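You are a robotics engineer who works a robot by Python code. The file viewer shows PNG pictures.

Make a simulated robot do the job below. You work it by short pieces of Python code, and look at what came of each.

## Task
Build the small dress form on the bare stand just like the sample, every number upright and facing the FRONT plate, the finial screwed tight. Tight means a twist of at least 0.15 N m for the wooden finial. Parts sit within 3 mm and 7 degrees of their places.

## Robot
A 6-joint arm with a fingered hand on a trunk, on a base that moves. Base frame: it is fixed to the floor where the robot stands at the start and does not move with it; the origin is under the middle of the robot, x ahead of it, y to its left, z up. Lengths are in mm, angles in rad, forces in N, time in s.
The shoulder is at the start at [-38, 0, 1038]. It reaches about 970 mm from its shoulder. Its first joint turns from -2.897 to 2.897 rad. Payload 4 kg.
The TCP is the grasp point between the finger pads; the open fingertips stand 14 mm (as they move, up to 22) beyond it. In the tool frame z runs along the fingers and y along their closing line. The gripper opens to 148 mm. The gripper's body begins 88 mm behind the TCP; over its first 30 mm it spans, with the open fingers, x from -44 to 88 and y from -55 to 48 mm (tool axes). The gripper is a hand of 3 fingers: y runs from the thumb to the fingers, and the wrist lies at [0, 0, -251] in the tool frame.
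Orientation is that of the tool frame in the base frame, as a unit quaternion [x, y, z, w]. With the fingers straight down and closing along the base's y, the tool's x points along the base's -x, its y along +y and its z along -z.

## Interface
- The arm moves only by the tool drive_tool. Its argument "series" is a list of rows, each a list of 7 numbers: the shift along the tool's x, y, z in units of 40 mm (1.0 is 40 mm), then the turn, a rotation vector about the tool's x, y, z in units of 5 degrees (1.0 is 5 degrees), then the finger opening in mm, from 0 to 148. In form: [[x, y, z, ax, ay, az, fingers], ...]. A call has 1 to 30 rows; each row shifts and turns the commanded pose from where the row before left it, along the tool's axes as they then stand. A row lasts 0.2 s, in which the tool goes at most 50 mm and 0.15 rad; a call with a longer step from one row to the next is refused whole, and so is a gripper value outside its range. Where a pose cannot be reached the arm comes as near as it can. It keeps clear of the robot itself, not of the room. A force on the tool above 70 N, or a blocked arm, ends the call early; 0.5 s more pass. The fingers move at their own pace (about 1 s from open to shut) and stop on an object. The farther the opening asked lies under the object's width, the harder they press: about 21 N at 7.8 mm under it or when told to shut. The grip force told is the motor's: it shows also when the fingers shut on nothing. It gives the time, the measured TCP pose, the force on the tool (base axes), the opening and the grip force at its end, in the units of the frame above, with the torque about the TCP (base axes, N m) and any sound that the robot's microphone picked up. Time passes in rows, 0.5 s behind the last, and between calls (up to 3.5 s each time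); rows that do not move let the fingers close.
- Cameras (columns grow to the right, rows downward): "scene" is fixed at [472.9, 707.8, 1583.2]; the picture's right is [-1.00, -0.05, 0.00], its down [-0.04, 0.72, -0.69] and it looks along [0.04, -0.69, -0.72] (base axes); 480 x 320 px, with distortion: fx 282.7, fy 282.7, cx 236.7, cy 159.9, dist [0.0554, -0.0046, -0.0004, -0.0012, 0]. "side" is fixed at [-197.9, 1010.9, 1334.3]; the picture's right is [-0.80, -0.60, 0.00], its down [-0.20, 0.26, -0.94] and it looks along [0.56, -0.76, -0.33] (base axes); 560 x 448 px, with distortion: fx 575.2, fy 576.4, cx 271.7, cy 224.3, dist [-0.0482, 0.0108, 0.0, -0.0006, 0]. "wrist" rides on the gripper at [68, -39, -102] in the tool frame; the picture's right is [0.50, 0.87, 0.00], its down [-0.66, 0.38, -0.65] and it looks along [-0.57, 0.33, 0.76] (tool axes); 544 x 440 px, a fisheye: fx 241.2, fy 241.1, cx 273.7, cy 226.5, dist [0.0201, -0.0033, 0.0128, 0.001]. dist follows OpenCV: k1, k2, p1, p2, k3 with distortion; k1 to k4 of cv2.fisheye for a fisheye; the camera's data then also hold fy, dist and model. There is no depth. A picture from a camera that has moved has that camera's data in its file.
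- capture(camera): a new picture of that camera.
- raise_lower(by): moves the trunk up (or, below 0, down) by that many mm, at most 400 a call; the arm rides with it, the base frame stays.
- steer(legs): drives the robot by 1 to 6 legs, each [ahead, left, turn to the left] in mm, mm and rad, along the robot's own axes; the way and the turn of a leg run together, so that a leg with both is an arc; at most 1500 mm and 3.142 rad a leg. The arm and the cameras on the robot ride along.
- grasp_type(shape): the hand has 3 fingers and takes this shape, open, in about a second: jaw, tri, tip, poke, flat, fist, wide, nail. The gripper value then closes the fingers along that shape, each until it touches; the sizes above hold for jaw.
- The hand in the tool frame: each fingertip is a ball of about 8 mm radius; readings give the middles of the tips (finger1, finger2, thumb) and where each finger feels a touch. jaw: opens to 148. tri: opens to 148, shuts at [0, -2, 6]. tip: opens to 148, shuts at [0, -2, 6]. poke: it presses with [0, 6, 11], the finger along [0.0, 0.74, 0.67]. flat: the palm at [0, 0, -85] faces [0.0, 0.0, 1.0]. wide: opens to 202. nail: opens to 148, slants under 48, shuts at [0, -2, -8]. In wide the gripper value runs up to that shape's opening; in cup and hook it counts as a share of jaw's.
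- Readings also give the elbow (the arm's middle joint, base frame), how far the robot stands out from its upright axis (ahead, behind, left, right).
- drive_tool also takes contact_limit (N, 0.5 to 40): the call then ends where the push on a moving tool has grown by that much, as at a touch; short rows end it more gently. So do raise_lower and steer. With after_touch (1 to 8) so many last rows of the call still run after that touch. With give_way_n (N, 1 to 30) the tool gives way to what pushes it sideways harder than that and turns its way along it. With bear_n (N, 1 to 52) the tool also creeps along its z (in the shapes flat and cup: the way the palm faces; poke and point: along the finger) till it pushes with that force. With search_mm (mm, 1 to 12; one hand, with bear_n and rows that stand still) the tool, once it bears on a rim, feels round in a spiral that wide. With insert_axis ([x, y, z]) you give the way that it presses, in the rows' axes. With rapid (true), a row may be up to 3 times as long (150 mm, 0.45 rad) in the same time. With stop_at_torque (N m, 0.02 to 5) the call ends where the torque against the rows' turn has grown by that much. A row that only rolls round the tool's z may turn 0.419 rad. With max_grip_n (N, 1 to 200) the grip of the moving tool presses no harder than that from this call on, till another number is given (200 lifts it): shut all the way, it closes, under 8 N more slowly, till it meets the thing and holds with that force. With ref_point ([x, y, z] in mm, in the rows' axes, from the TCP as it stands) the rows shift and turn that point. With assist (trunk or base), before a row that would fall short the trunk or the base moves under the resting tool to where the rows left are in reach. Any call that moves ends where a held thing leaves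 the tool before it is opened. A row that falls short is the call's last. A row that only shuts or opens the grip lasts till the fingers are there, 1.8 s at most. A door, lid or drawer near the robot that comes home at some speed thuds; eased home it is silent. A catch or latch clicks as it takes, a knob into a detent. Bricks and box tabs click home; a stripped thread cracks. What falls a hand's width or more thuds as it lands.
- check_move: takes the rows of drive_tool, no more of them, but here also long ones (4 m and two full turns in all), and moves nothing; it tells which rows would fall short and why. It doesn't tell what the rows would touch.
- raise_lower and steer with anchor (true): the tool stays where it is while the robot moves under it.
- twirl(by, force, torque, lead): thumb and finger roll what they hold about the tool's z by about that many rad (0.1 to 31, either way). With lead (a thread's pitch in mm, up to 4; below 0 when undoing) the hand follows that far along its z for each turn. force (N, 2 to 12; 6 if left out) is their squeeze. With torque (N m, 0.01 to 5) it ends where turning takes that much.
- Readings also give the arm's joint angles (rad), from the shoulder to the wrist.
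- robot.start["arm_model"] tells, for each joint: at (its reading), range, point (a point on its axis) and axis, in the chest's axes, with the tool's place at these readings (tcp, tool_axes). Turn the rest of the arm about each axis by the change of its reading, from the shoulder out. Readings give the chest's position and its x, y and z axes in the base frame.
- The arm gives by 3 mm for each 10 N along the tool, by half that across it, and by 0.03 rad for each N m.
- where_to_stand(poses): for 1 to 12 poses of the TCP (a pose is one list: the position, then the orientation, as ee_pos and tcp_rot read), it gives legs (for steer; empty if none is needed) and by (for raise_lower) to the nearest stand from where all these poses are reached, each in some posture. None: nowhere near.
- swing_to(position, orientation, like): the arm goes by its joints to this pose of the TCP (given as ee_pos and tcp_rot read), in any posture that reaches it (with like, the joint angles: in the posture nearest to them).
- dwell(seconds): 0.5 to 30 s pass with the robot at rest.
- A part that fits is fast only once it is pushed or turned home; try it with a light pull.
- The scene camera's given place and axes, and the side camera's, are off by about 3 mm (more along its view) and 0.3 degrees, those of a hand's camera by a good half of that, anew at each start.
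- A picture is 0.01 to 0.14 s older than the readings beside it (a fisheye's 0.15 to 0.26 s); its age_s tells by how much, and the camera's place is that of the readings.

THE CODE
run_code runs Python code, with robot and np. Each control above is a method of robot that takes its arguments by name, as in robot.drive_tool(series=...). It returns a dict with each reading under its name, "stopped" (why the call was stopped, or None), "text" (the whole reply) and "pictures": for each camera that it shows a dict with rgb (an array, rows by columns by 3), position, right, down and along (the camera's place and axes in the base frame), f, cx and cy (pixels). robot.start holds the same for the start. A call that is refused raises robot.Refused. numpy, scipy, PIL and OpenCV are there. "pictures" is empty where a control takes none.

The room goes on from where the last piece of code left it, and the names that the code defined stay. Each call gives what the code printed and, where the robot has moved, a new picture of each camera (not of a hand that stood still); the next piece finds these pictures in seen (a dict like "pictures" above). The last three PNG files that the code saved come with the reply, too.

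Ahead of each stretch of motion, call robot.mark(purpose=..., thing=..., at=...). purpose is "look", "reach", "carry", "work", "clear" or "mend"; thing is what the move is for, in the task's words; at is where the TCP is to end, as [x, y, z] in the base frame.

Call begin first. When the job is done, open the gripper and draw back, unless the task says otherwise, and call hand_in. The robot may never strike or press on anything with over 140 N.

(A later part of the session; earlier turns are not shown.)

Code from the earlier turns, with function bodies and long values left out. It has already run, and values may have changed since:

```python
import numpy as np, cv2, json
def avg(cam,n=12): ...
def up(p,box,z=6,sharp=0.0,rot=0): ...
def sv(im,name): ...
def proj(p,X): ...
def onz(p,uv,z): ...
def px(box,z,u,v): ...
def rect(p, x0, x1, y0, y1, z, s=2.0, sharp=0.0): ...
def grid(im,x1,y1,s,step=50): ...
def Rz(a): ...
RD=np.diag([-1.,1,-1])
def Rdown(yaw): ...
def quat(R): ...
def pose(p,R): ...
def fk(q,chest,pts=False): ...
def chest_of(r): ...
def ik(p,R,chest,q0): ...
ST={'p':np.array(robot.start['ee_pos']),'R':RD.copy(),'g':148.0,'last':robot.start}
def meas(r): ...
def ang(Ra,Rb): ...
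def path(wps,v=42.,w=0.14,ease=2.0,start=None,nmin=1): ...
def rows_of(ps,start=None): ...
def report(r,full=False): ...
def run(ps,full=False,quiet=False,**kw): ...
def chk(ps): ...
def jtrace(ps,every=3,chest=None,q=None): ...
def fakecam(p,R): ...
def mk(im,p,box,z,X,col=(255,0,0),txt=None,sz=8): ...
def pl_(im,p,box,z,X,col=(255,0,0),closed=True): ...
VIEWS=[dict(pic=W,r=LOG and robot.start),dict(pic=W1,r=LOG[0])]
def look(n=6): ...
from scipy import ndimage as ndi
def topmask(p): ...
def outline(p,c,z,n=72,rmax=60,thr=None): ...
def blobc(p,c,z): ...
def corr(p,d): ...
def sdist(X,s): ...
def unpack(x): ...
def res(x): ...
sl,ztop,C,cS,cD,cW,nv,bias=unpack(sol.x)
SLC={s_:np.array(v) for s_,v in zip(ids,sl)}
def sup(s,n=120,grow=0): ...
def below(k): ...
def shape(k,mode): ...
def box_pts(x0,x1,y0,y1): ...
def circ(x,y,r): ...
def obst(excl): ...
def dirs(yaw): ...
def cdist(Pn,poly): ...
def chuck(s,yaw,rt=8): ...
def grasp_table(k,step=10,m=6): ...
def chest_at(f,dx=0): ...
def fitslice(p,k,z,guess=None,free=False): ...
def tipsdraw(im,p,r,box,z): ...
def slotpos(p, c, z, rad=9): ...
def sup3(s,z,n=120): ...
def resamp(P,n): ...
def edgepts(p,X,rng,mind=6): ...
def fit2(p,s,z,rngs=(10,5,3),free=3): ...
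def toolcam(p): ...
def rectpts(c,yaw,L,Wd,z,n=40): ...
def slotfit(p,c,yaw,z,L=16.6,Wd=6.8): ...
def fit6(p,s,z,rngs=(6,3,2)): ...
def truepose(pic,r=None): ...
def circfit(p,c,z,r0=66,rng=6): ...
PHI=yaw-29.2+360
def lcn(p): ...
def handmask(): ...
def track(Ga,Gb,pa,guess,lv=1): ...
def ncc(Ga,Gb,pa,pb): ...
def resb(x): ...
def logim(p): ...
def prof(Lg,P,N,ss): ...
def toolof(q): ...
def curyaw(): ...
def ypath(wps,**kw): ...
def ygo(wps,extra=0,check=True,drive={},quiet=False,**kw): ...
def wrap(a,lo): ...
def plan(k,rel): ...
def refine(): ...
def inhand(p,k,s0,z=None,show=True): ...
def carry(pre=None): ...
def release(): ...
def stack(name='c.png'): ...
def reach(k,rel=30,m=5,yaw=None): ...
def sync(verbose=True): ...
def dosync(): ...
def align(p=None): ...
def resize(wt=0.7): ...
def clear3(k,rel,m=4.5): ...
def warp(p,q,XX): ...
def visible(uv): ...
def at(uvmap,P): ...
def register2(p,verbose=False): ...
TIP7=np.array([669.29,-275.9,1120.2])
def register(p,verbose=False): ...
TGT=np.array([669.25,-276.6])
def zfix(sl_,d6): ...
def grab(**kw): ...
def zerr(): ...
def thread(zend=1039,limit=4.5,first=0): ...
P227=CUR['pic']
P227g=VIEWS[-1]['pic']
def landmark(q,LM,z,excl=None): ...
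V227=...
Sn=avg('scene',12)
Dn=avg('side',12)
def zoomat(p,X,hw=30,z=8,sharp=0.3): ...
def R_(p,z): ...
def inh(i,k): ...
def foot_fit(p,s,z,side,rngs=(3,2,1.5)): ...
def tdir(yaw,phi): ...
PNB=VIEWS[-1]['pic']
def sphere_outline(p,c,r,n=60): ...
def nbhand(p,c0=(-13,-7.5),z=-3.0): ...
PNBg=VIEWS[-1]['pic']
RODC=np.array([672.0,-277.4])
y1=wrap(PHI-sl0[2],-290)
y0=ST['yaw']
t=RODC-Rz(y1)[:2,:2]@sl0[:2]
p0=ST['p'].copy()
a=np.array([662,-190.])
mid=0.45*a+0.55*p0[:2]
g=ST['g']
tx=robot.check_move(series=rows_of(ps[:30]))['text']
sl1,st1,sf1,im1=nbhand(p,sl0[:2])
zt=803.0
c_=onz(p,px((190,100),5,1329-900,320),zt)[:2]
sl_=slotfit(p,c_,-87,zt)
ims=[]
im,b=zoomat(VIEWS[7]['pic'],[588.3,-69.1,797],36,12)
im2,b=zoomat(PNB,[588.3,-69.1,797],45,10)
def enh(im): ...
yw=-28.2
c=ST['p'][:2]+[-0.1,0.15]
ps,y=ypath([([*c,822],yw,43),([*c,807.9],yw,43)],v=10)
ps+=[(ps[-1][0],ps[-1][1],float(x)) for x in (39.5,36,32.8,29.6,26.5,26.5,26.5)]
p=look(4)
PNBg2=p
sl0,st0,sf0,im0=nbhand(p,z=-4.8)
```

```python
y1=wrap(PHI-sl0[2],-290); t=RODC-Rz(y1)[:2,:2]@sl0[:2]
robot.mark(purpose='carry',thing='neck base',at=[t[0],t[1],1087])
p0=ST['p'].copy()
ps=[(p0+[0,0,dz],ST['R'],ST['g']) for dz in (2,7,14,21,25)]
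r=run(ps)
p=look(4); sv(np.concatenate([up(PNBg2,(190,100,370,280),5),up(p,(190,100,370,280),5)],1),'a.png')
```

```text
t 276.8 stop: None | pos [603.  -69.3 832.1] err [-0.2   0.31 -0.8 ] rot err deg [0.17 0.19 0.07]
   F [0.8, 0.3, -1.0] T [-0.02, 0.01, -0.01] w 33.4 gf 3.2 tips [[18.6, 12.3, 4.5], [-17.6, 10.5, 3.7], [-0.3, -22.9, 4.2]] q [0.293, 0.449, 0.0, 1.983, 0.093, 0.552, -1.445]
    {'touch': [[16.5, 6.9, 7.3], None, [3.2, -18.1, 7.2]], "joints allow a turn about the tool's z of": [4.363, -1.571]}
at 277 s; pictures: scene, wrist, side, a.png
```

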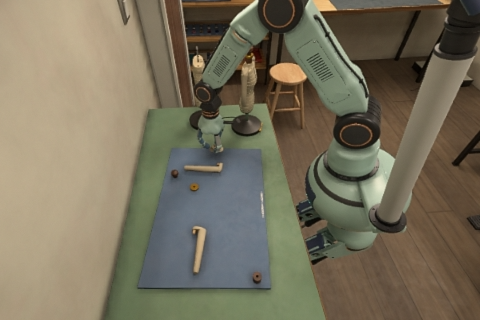

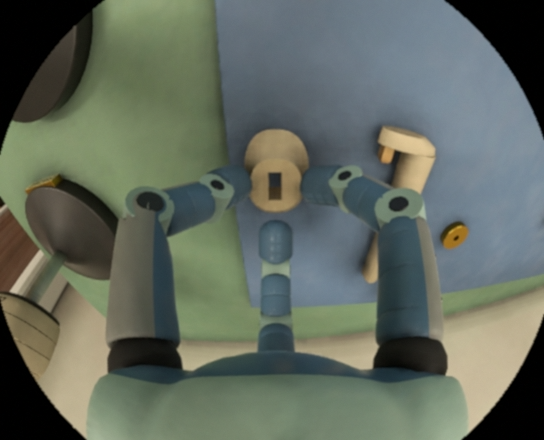

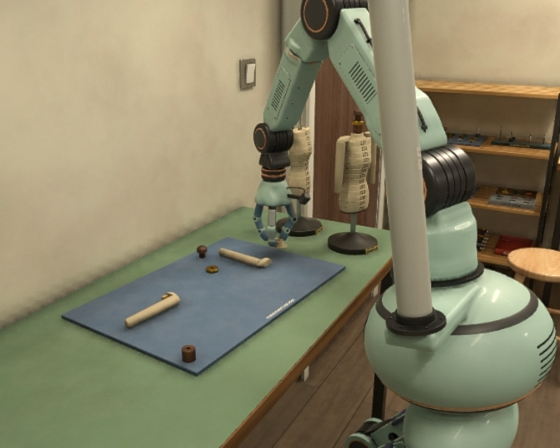

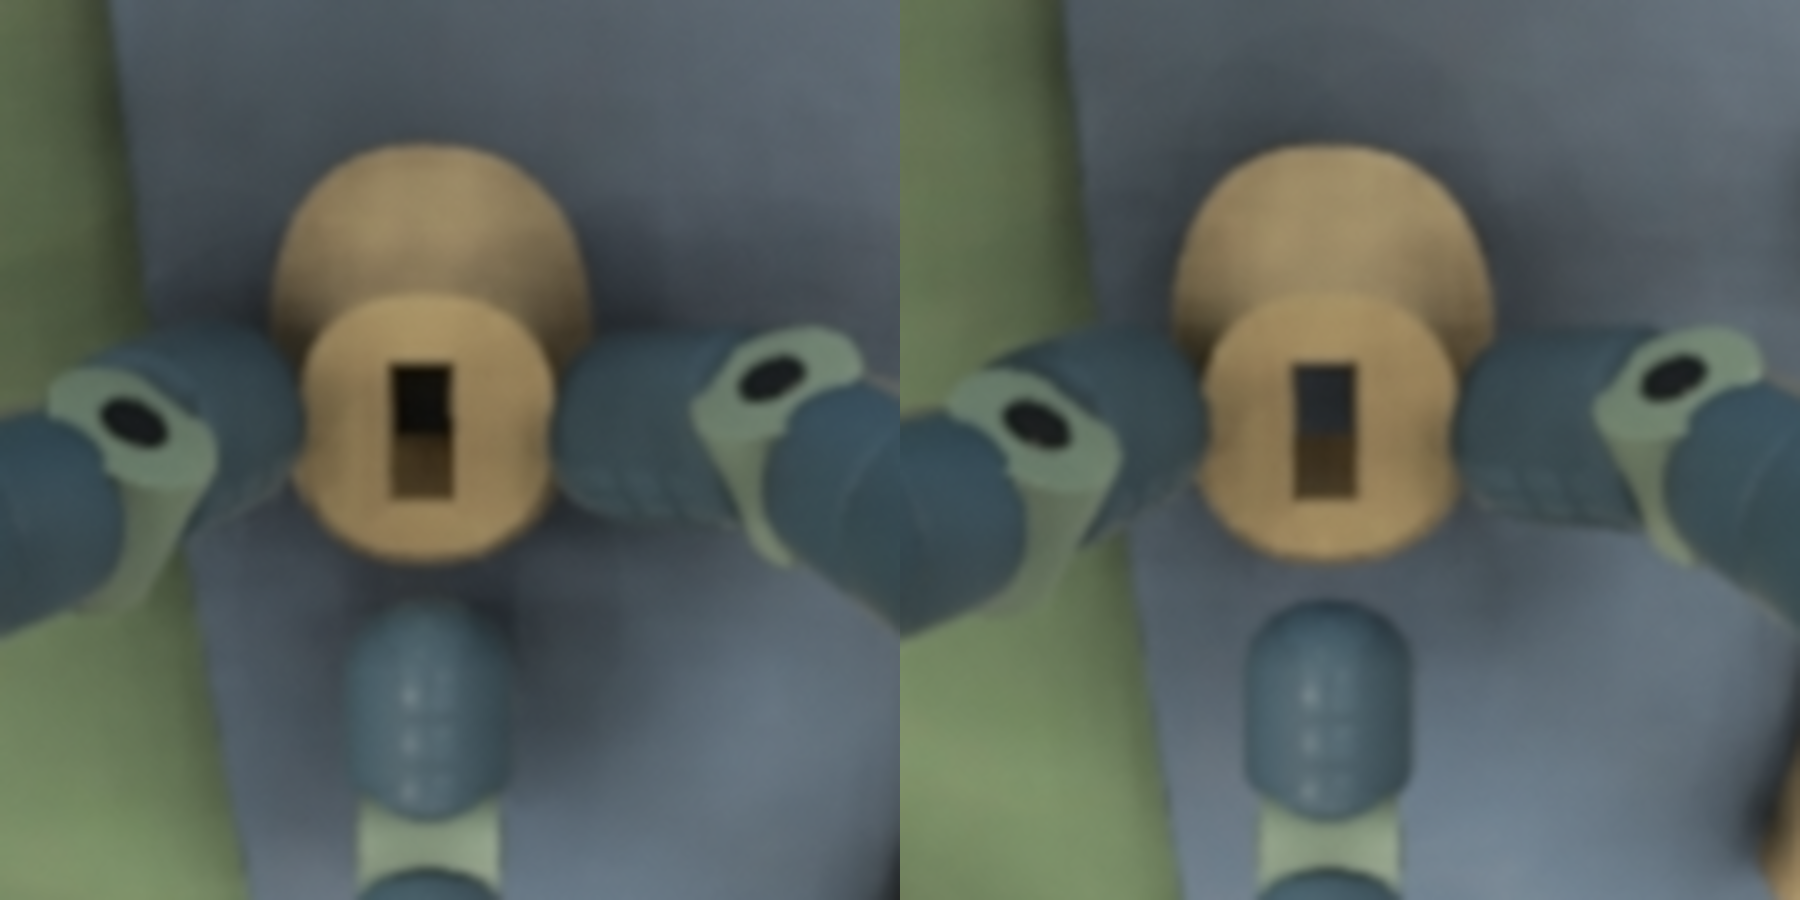

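```python
sl0,st0,sf0,im0=nbhand(VIEWS[-1]['pic'],sl0[:2],z=-4.8)
y1=wrap(PHI-sl0[2],-290); y0=ST['yaw']; t=RODC-Rz(y1)[:2,:2]@sl0[:2]; print(y1,t)
p0=ST['p'].copy(); a=np.array([664,-195.]); mid=0.45*a+0.55*p0[:2]; g=ST['g']
ps,y=ypath([([*mid,1010],y0+0.42*(y1-y0),g),([*a,1146],y0+0.85*(y1-y0),g),([*t,1157],y1,g),([*t,1145],y1,g)],v=30,ease=3.5)
ps+=[ps[-1]]; print(len(ps))
tx=robot.check_move(series=rows_of(ps[:30]))['text']; assert 'every row is in reach' in tx,tx
r=run(ps); ST['yaw']=y
p=look(8); sl1,st1,sf1,im1=nbhand(p,sl0[:2],z=-4.8); sv(np.concatenate([im1,up(p,(190,40,370,220),5)],1),'a.png')
```

```text
slot [-11.17  -6.3  -59.71  16.6    6.5 ] 
  top [-11.44  -6.   -59.71  16.12  13.46   2.3 ] 0.06 
  foot [-12.67  -6.33 -59.71  25.36  18.14   2.3 ] 0.11 near end [ -0.73 -26.67]
-111.58778971323386 [ 673.75 -290.1 ]
19
t 280.9 stop: None | pos [ 674.6 -290.5 1145. ] err [ 0.85 -0.4   0.  ] rot err deg [-0.03  0.25  0.14]
   F [-0.3, 0.8, 0.1] T [0.0, -0.01, -0.01] w 32.9 gf 3.2 tips [[18.6, 12.3, 4.5], [-17.6, 10.5, 3.7], [-0.3, -22.9, 4.2]] q [0.665, 0.59, 0.0, 0.759, 0.101, 1.66, -0.272]
    {'touch': [[15.9, 6.6, 6.7], None, [2.6, -17.5, 7.4]], "joints allow a turn about the tool's z of": [3.142, -2.618]}
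slot [-11.08  -6.33 -59.71  16.7    6.49] 
  top [-11.34  -5.92 -59.71  15.93  13.5    2.3 ] 0.07 
  foot [ -7.75  -4.47 -59.71  30.22  20.6    2.3 ] 0.2 near end [  0.07 -26.41]
at 281 s; pictures: scene, wrist, side, a.png
```

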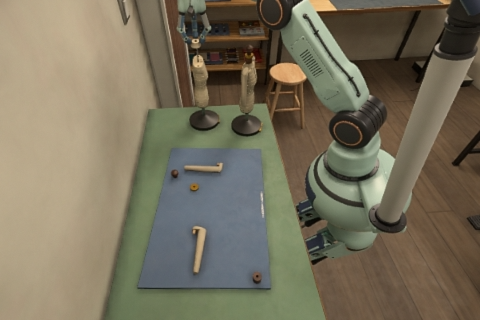

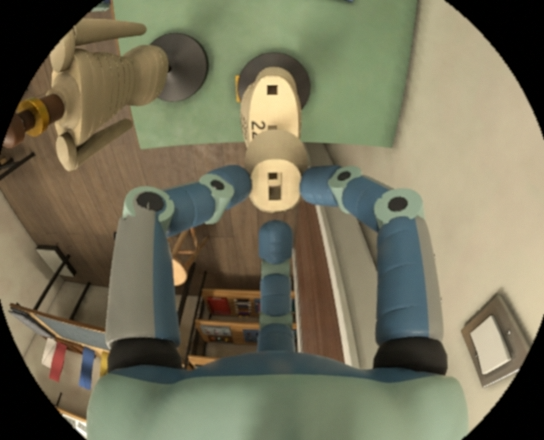

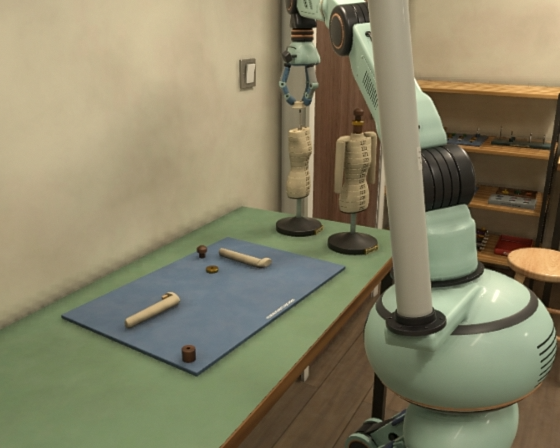

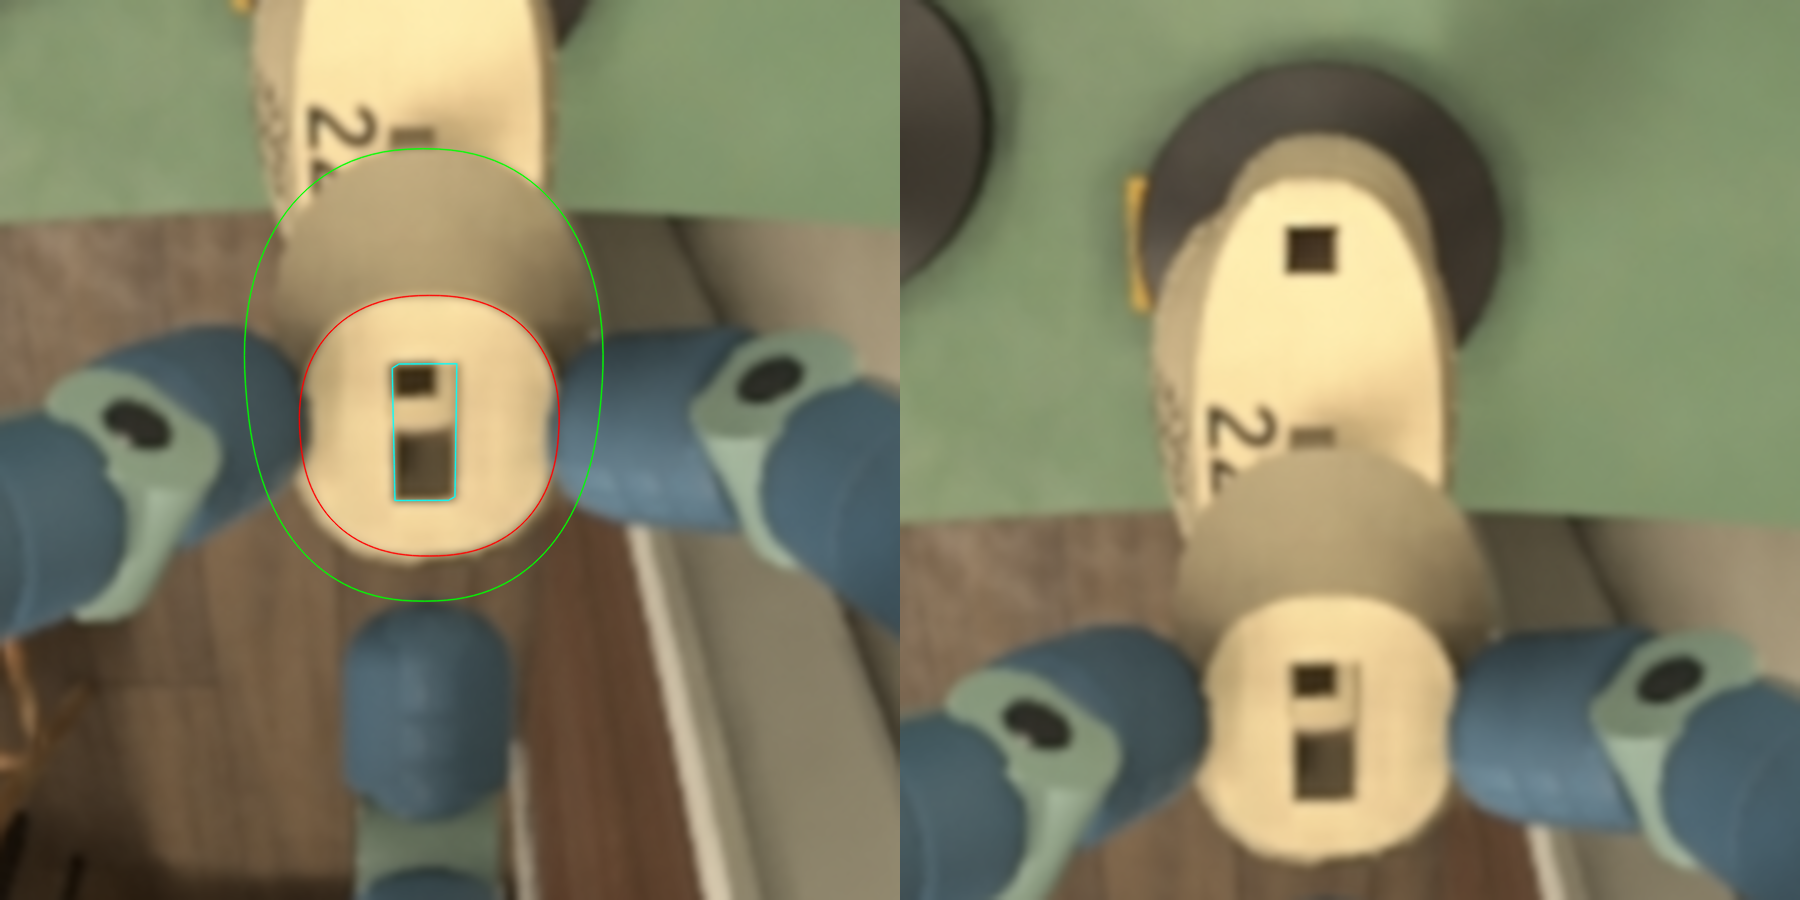

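```python
def rectfit(p,c,yaw,z,L,Wd,sides=(0,1,2,3),rgs=(2.0,1.2,1.0),ch=0):
    """dark rectangle: Wd along yaw (front), L across; sides 0:+front 1:-front 2:+left 3:-left; returns the mean edge coordinates"""
    img=p['f32'][...,ch]; R=Rz(yaw)[:2,:2]; e=np.array([Wd/2,-Wd/2,L/2,-L/2],float)
    for rg in rgs:
        for sd in sides:
            ax=sd//2; sg=1-2*(sd%2); lo,hi=e[2*(1-ax)+1],e[2*(1-ax)]; ss=np.arange(-rg,rg+.01,.04); V=[]
            for t in np.linspace(lo+.25*(hi-lo),hi-.25*(hi-lo),7):
                Q=np.zeros((len(ss),2)); Q[:,ax]=e[sd]+sg*ss; Q[:,1-ax]=t; Q=Q@R.T+c
                uv=proj(p,np.c_[Q,np.full(len(Q),z)]); V.append(ndi.map_coordinates(img,[uv[:,1],uv[:,0]],order=3,prefilter=False))
            e[sd]+=sg*ss[np.argmax(np.gradient(ndi.gaussian_filter1d(np.mean(V,0),2)))]
    return c+R@np.array([(e[0]+e[1])/2,(e[2]+e[3])/2]),e[0]-e[1],e[2]-e[3],e
Z227=1067.5; fv=Rz(PHI)[:2,0]; lv=Rz(PHI)[:2,1]
sv(grid(rect(V227,640,700,-335,-220,Z227,12),700,-220,12,10),'a.png')
print(toolof(V227)[0],TGT,TIP7)
for nm,q in (('V227',V227),('now',VIEWS[-1]['pic'])):
    for k in (-37,37):
        c=RODC+k*lv
        for it in range(3): c,w,l,e=rectfit(q,c,PHI,Z227,7.5,7.5,rgs=(3,1.5,1) if it==0 else (1,))
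        print(nm,k,c,round(w,2),round(l,2))
sv(grid(rect(VIEWS[-1]['pic'],640,700,-335,-220,Z227,12),700,-220,12,10),'b.png')
```

```text
[ 679.36 -275.68 1140.26] [ 669.25 -276.6 ] [ 669.29 -275.9  1120.2 ]
V227 -37 [ 663.45 -240.43] 7.18 7.1
V227 37 [ 674.35 -310.63] 6.78 6.82
now -37 [ 663.28 -238.94] 6.86 6.86
now 37 [ 674.77 -309.53] 7.46 6.22
at 281 s; pictures: a.png, b.png
```

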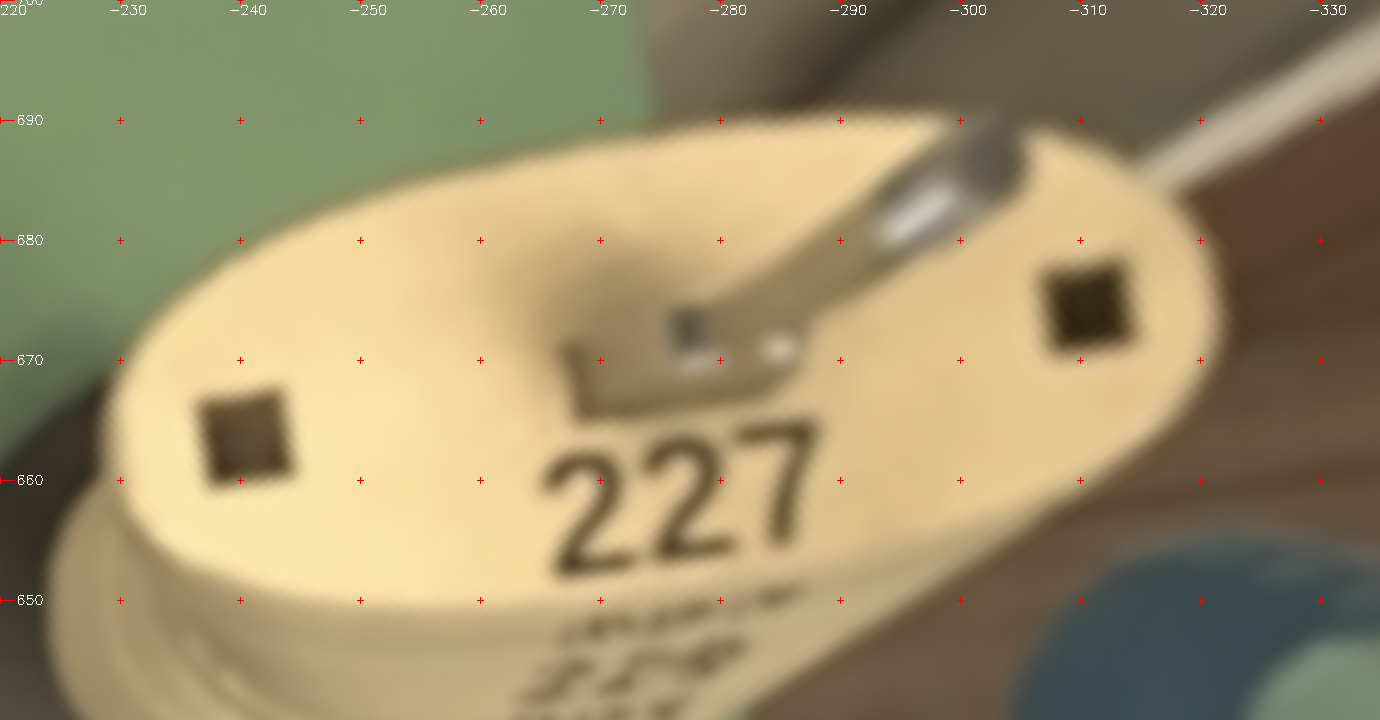

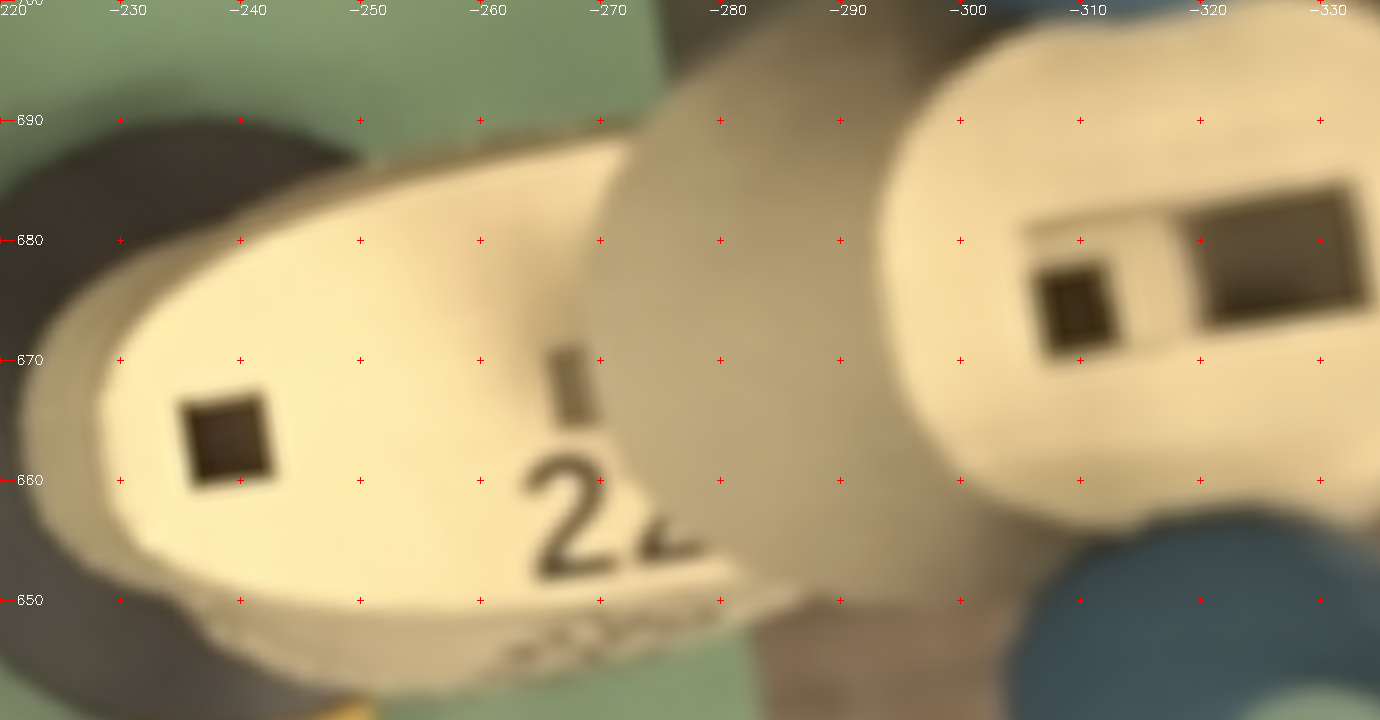

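```python
q=VIEWS[-1]['pic']; pc,Rc=toolof(q); print(pc,ST['p'])
sw=pc+Rc@RD@np.array([*sl1[:2],-19]); print('slot bottom',sw)
Rf=Rc@RD; print('front',np.degrees(np.arctan2(Rf[1,0],Rf[0,0]))+sl1[2]+360)
for nm,qq,z in (('P227',P227,803.5),('P227g',P227g,803.5)):
    s=fit2(qq,SLC[227],z,(6,3,2),free=5)[0]; l_=Rz(s[2])[:2,1]; H=[]
    for k in (-35.5,35.5):
        c=s[:2]+k*l_
        for it in range(3): c,w,l,e=rectfit(qq,c,s[2],z,7,7,rgs=(3,1.5,1) if it==0 else (1,))
        H.append(c); print(nm,k,(c-s[:2])@Rz(s[2])[:2,:2],round(w,2),round(l,2))
    c,w,l,e=rectfit(qq,(H[0]+H[1])/2,s[2],z,16.5,6.5); print(' slot',(c-s[:2])@Rz(s[2])[:2,:2],w,l,'spacing',np.linalg.norm(H[0]-H[1]),s[3:5])
dosync(); print(ST['p'])
```

```text
[ 673.07 -289.64 1143.73] [ 673.75 -290.1  1145.  ]
slot bottom [ 671.13 -277.01 1124.74]
front 188.82781523027114
P227 -35.5 [  0.96 -36.  ] 7.4 7.32
P227 35.5 [ 0.82 36.34] 7.32 7.0
 slot [0.87 0.17] 6.460000000000007 16.42000000000001 spacing 72.34013547125821 [46.92 18.99]
P227g -35.5 [  0.94 -35.16] 7.24 7.24
P227g 35.5 [ 0.8  35.48] 7.12 6.92
 slot [0.83 0.16] 6.340000000000007 16.02000000000001 spacing 70.64013873146055 [45.85 18.47]
sync 14 [ 0.46 -0.12 -0.85] [0.05 0.02 0.01] rms 0.26
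[ 674.21 -290.22 1144.15]
at 281 s; pictures: scene, wrist, side
```

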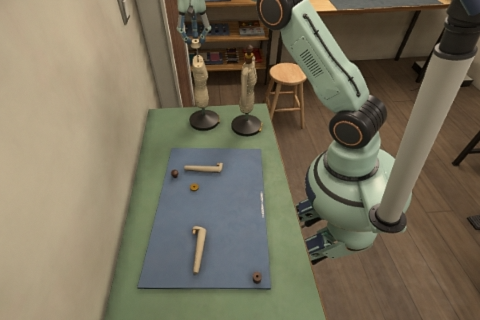

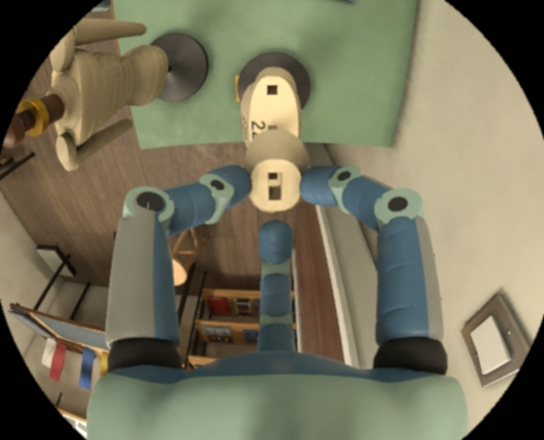

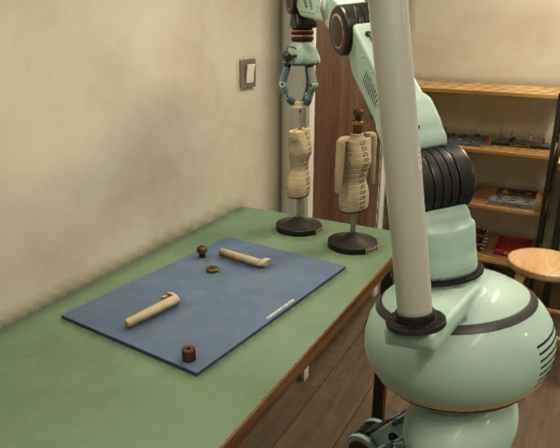

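```python
HS=36.25
def rodfrom(q,z=1065.5,hs=(-1,),verbose=True):
    pc,Rc=toolof(q); out=[]
    for k in hs:
        c=np.array([669.2,-275.5])+k*HS*lv
        for it in range(3): c,w,l,e=rectfit(q,c,PHI,z,7.2,7.2,rgs=(3,1.5,1) if it==0 else (1,))
        out.append(c)
        if verbose: print('  hole',k,c,round(w,2),round(l,2))
    return out
q0=VIEWS[-1]['pic']; h0=rodfrom(q0,toolof(q0)[0][2]-79.0,(-1,1))
t=ST['p'][:2]+[-1.7,0.9]; z0=ST['p'][2]
r=run([(np.array([t[0],t[1],z]),ST['R'],ST['g']) for z in (z0-1,z0-2.5,z0-3)],contact_limit=3)
q=look(8); pc,Rc=toolof(q); sl1,st1,sf1,im1=nbhand(q,sl1[:2],z=-4.8); sw=pc+Rc@RD@np.array([*sl1[:2],-19]); h=rodfrom(q,pc[2]-76.0,(-1,1))
rod=h[0]+HS*Rz(188.9)[:2,1]; print('slot bottom',sw,'rod',rod,'corr front/along',(rod-sw[:2])@Rz(PHI)[:2,:2]); sv(up(q,(210,60,340,220),7),'a.png')
```

```text
hole -1 [ 663.3  -239.35] 6.96 6.96
  hole 1 [ 674.37 -311.16] 7.28 6.32
t 282.0 stop: None | pos [ 672.1 -289.5 1141.7] err [-0.41 -0.18  0.55] rot err deg [-0.02  0.14  0.13]
   F [-0.1, 0.6, 0.1] T [0.02, 0.0, -0.03] w 32.9 gf 3.4 tips [[19.6, 11.0, 5.1], [-17.6, 10.5, 3.7], [-0.3, -22.9, 4.2]] q [0.665, 0.578, 0.0, 0.791, 0.101, 1.642, -0.274]
    {'touch': [[16.9, 5.7, 6.9], None, [3.4, -17.8, 7.1]], "joints allow a turn about the tool's z of": [3.142, -2.618]}
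slot [-11.42  -7.   -55.53  16.59   6.6 ] 
  top [-12.04  -6.47 -55.53  15.5   13.47   2.3 ] 0.07 
  foot [-11.26  -4.96 -55.53  27.12  18.93   2.3 ] 0.18 near end [ -1.59 -25.84]
  hole -1 [ 665.68 -242.16] 6.84 7.2
  hole 1 [ 676.71 -311.51] 7.08 8.8
slot bottom [ 670.5  -277.97 1122.74] rod [ 671.28 -277.97] corr front/along [-0.77  0.12]
at 282 s; pictures: scene, wrist, side, a.png
```

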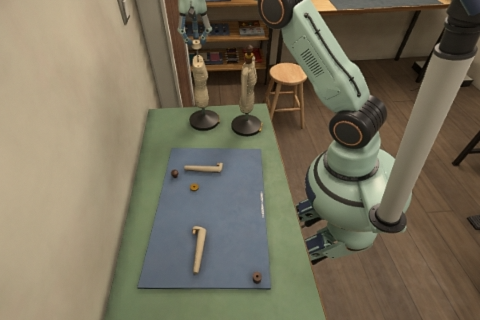

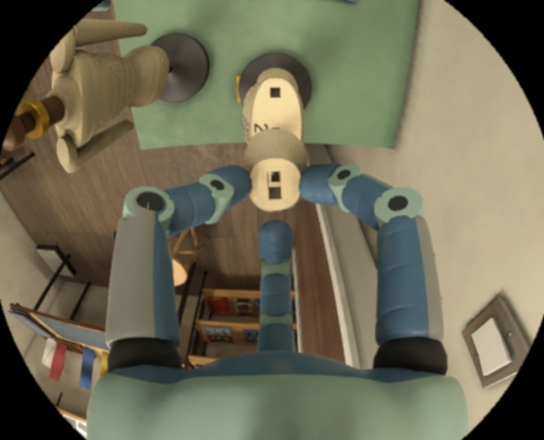

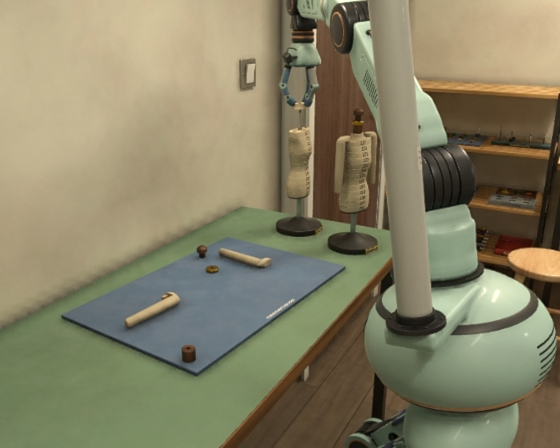

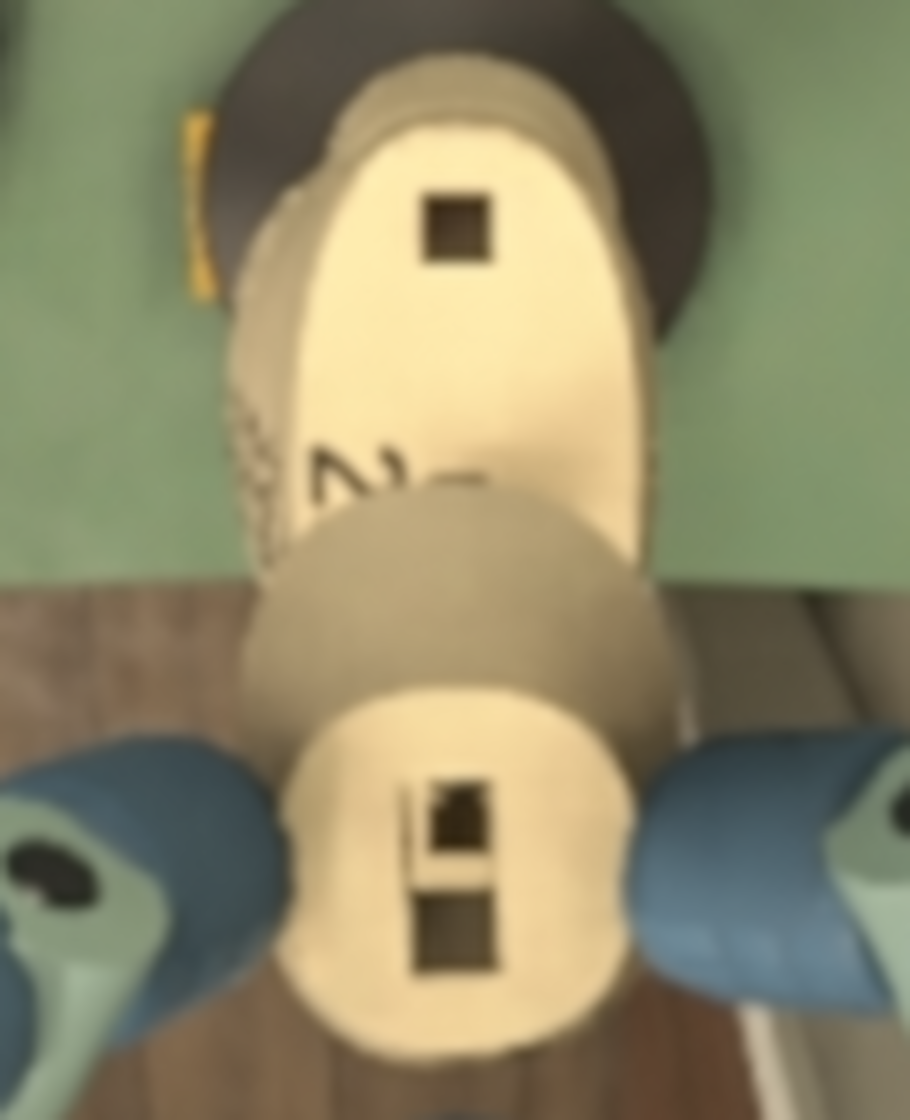

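```python
a=VIEWS[-2]['pic']; b=VIEWS[-1]['pic']; box=(235,122,315,218)
A=up(a,box,10); B=up(b,box,10)
for im in (A,B):
    for u in (300,350,400,450,500): cv2.line(im,(u,0),(u,15),(255,0,0),1); cv2.line(im,(u,945),(u,959),(255,0,0),1)
sv(np.concatenate([A,B],1),'a.png')
Dq=corr(avg('side',10),cD); Sq=corr(avg('scene',10),cS)
sv(np.concatenate([zoomat(Dq,[670,-277,1120],22,20,0.4)[0],zoomat(Sq,[670,-277,1120],22,20,0.4)[0]],1),'b.png')
ga=cv2.resize(a['f32'][...,0],None,fx=4,fy=4,interpolation=cv2.INTER_CUBIC); gb=cv2.resize(b['f32'][...,0],None,fx=4,fy=4,interpolation=cv2.INTER_CUBIC)
pts=np.array([[275,159],[255,170],[296,170],[275,211],[258,203],[292,203],[270,199],[281,199],[217,185],[344,175],[275,222]],np.float32)*4
o,st_,er=cv2.calcOpticalFlowPyrLK(np.clip(ga,0,255).astype(np.uint8),np.clip(gb,0,255).astype(np.uint8),pts,None,winSize=(33,33),maxLevel=1)
print(np.c_[pts/4,(o-pts)/4])
```

```text
[[275.   159.    -0.27  -0.77]
 [255.   170.    -0.15  -1.86]
 [296.   170.    -0.33  -0.61]
 [275.   211.    -1.26  -0.5 ]
 [258.   203.    -0.64  -1.74]
 [292.   203.    -0.08  -0.94]
 [270.   199.    -0.04  -0.79]
 [281.   199.     0.11  -0.83]
 [217.   185.    -0.05  -0.  ]
 [344.   175.    -0.35  -1.45]
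 [275.   222.     0.1    0.04]]
at 282 s; pictures: a.png, b.png
```

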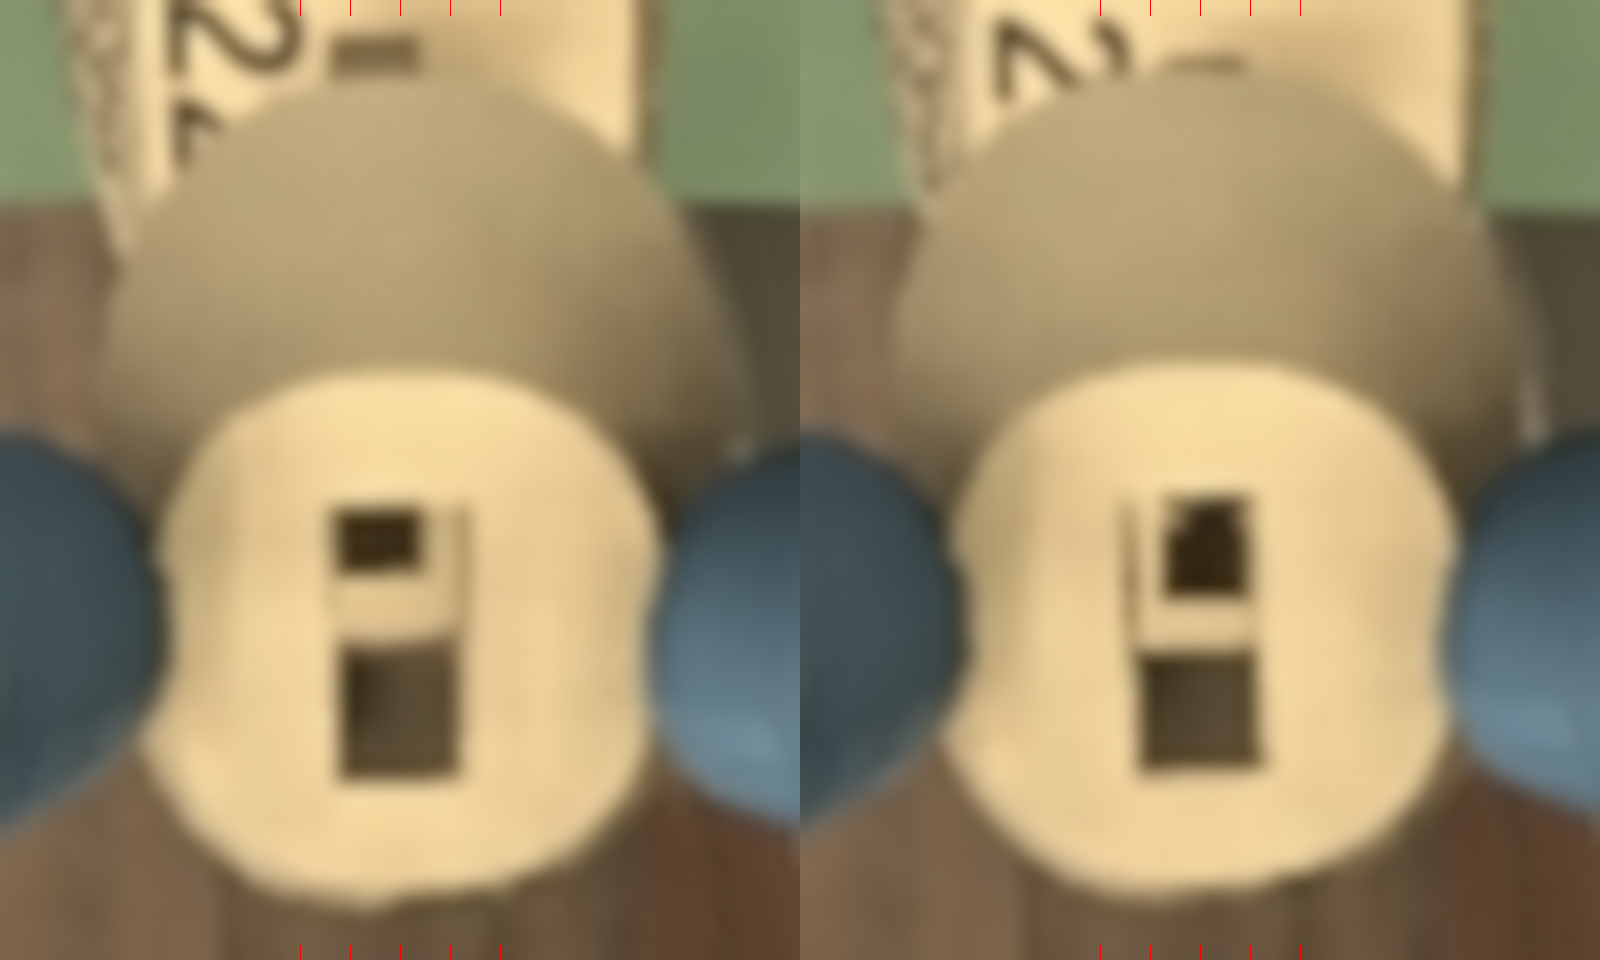

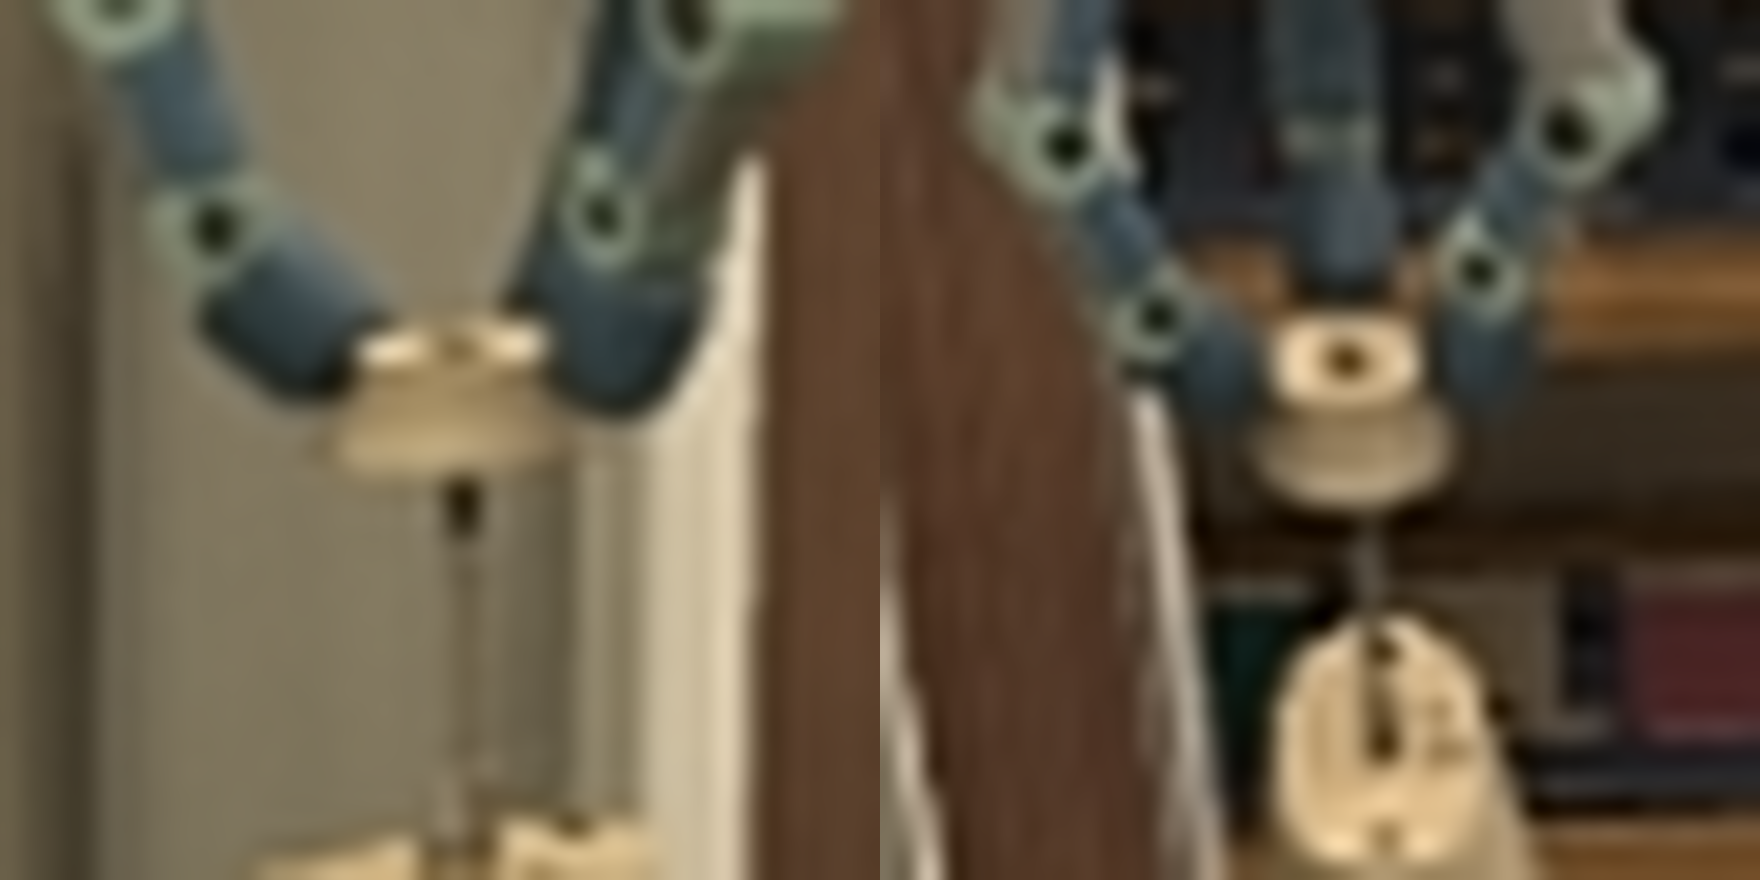

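```python
y0=ST['yaw']; y=y0-1.4; sxy=np.array([-11.4,-6.7])
t=ST['p'][:2]+Rz(y0)[:2,:2]@sxy-Rz(y)[:2,:2]@sxy-0.65*fv; z0=ST['p'][2]
zs=[z0-1,z0-3,z0-5.5,z0-8]+list(np.linspace(z0-8,1106,7)[1:])+[1103,1100.5,1098,1094,1090,1087,1085,1083.5]
ps=[(np.array([t[0],t[1],z]),Rdown(y),ST['g']) for z in zs]; ST['yaw']=y
r=run(ps,contact_limit=3); dosync()
q=look(4); sv(up(q,(190,70,370,250),6),'a.png')
```

```text
t 286.2 stop: stopped in row 18: the force on the tool changed by as much as was asked; the commanded pose now lies on the row's line, as far along as the tool got | pos [ 672.3 -288.3 1088.1] err [-0.53  0.96  4.6 ] rot err deg [-0.06  0.1   0.4 ]
   F [-0.6, -0.4, 0.8] T [0.02, 0.01, -0.01] w 31.7 gf 2.8 tips [[18.5, 10.6, 3.9], [-16.7, 9.1, 4.4], [-0.1, -20.8, 5.3]] q [0.653, 0.559, 0.0, 0.981, 0.099, 1.471, -0.258]
    {'touch': [[17.1, 5.4, 11.4], None, [2.9, -16.9, 9.7]], "joints allow a turn about the tool's z of": [3.142, -2.618], 'stopped in row 18': "the force on the tool changed by as much as was asked; the commanded pose now lies on the row's line, as far along as the tool got"}
sync 14 [ 0.55 -0.88 -0.1 ] [ 0.07 -0.06 -0.38] rms 0.25
at 286 s; pictures: scene, wrist, side, a.png
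```

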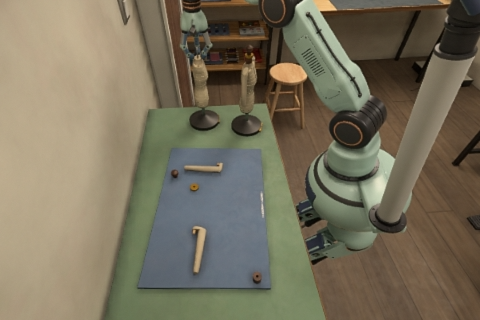

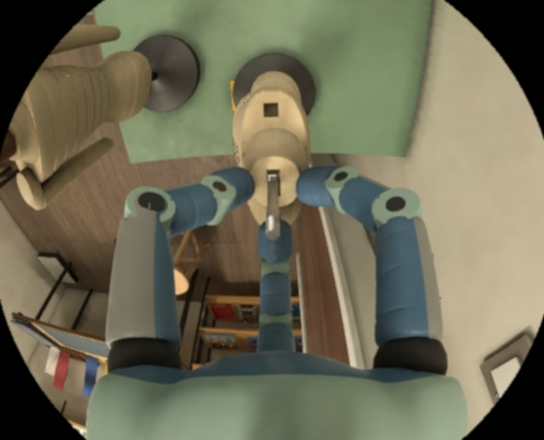

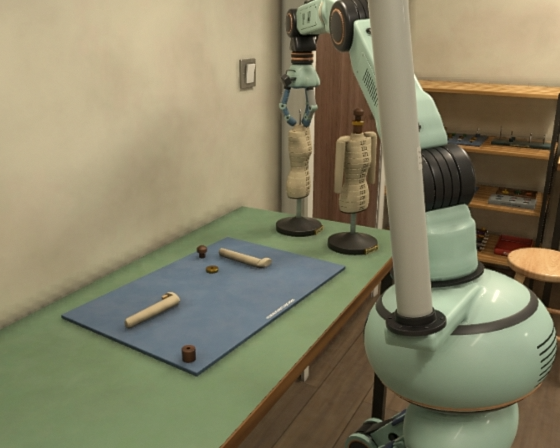

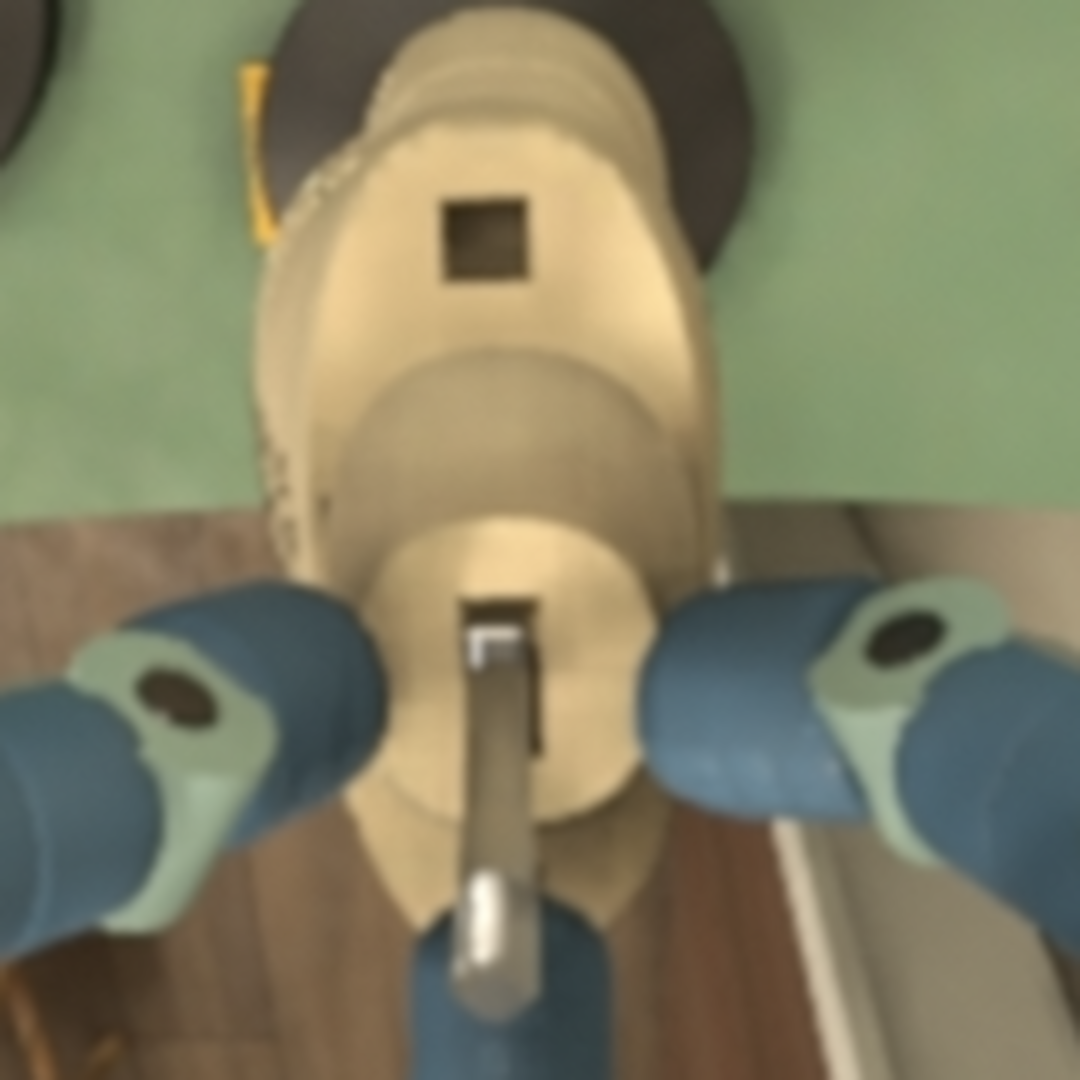

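```python
t=ST['p'][:2].copy(); ST['yaw']=curyaw()
robot.mark(purpose='clear',thing='neck base',at=[t[0],t[1],1143])
g=44.0
ps=[(ST['p'],ST['R'],g)]; ps+=path([([t[0],t[1],1143],None,g)],v=36,start=ps[-1])
r=run(ps); VNB=look(10); dosync()
Dq=corr(avg('side',10),cD); Sq=corr(avg('scene',10),cS)
sv(up(VNB,(200,50,350,230),6),'a.png')
sv(np.concatenate([zoomat(Dq,[670,-277,1085],28,16,0.4)[0],zoomat(Dq,[480,-255,1095],28,16,0.4)[0]],1),'b.png')
```

```text
t 288.1 stop: None | pos [ 671.3 -290.  1141.6] err [-1.55 -0.82 -1.4 ] rot err deg [-0.23  0.09  0.38]
   F [0.2, -0.8, 0.2] T [0.01, 0.02, 0.0] w 44.6 gf 0.2 tips [[26.2, 15.2, 6.5], [-25.9, 14.3, 5.8], [-0.1, -30.0, 6.6]] q [0.665, 0.579, 0.0, 0.785, 0.101, 1.642, -0.251]
    {"joints allow a turn about the tool's z of": [3.142, -2.618]}
sync 14 [ 0.01 -0.03  0.08] [-0.01 -0.   -0.02] rms 0.26
at 288 s; pictures: scene, wrist, side, a.png, b.png
```

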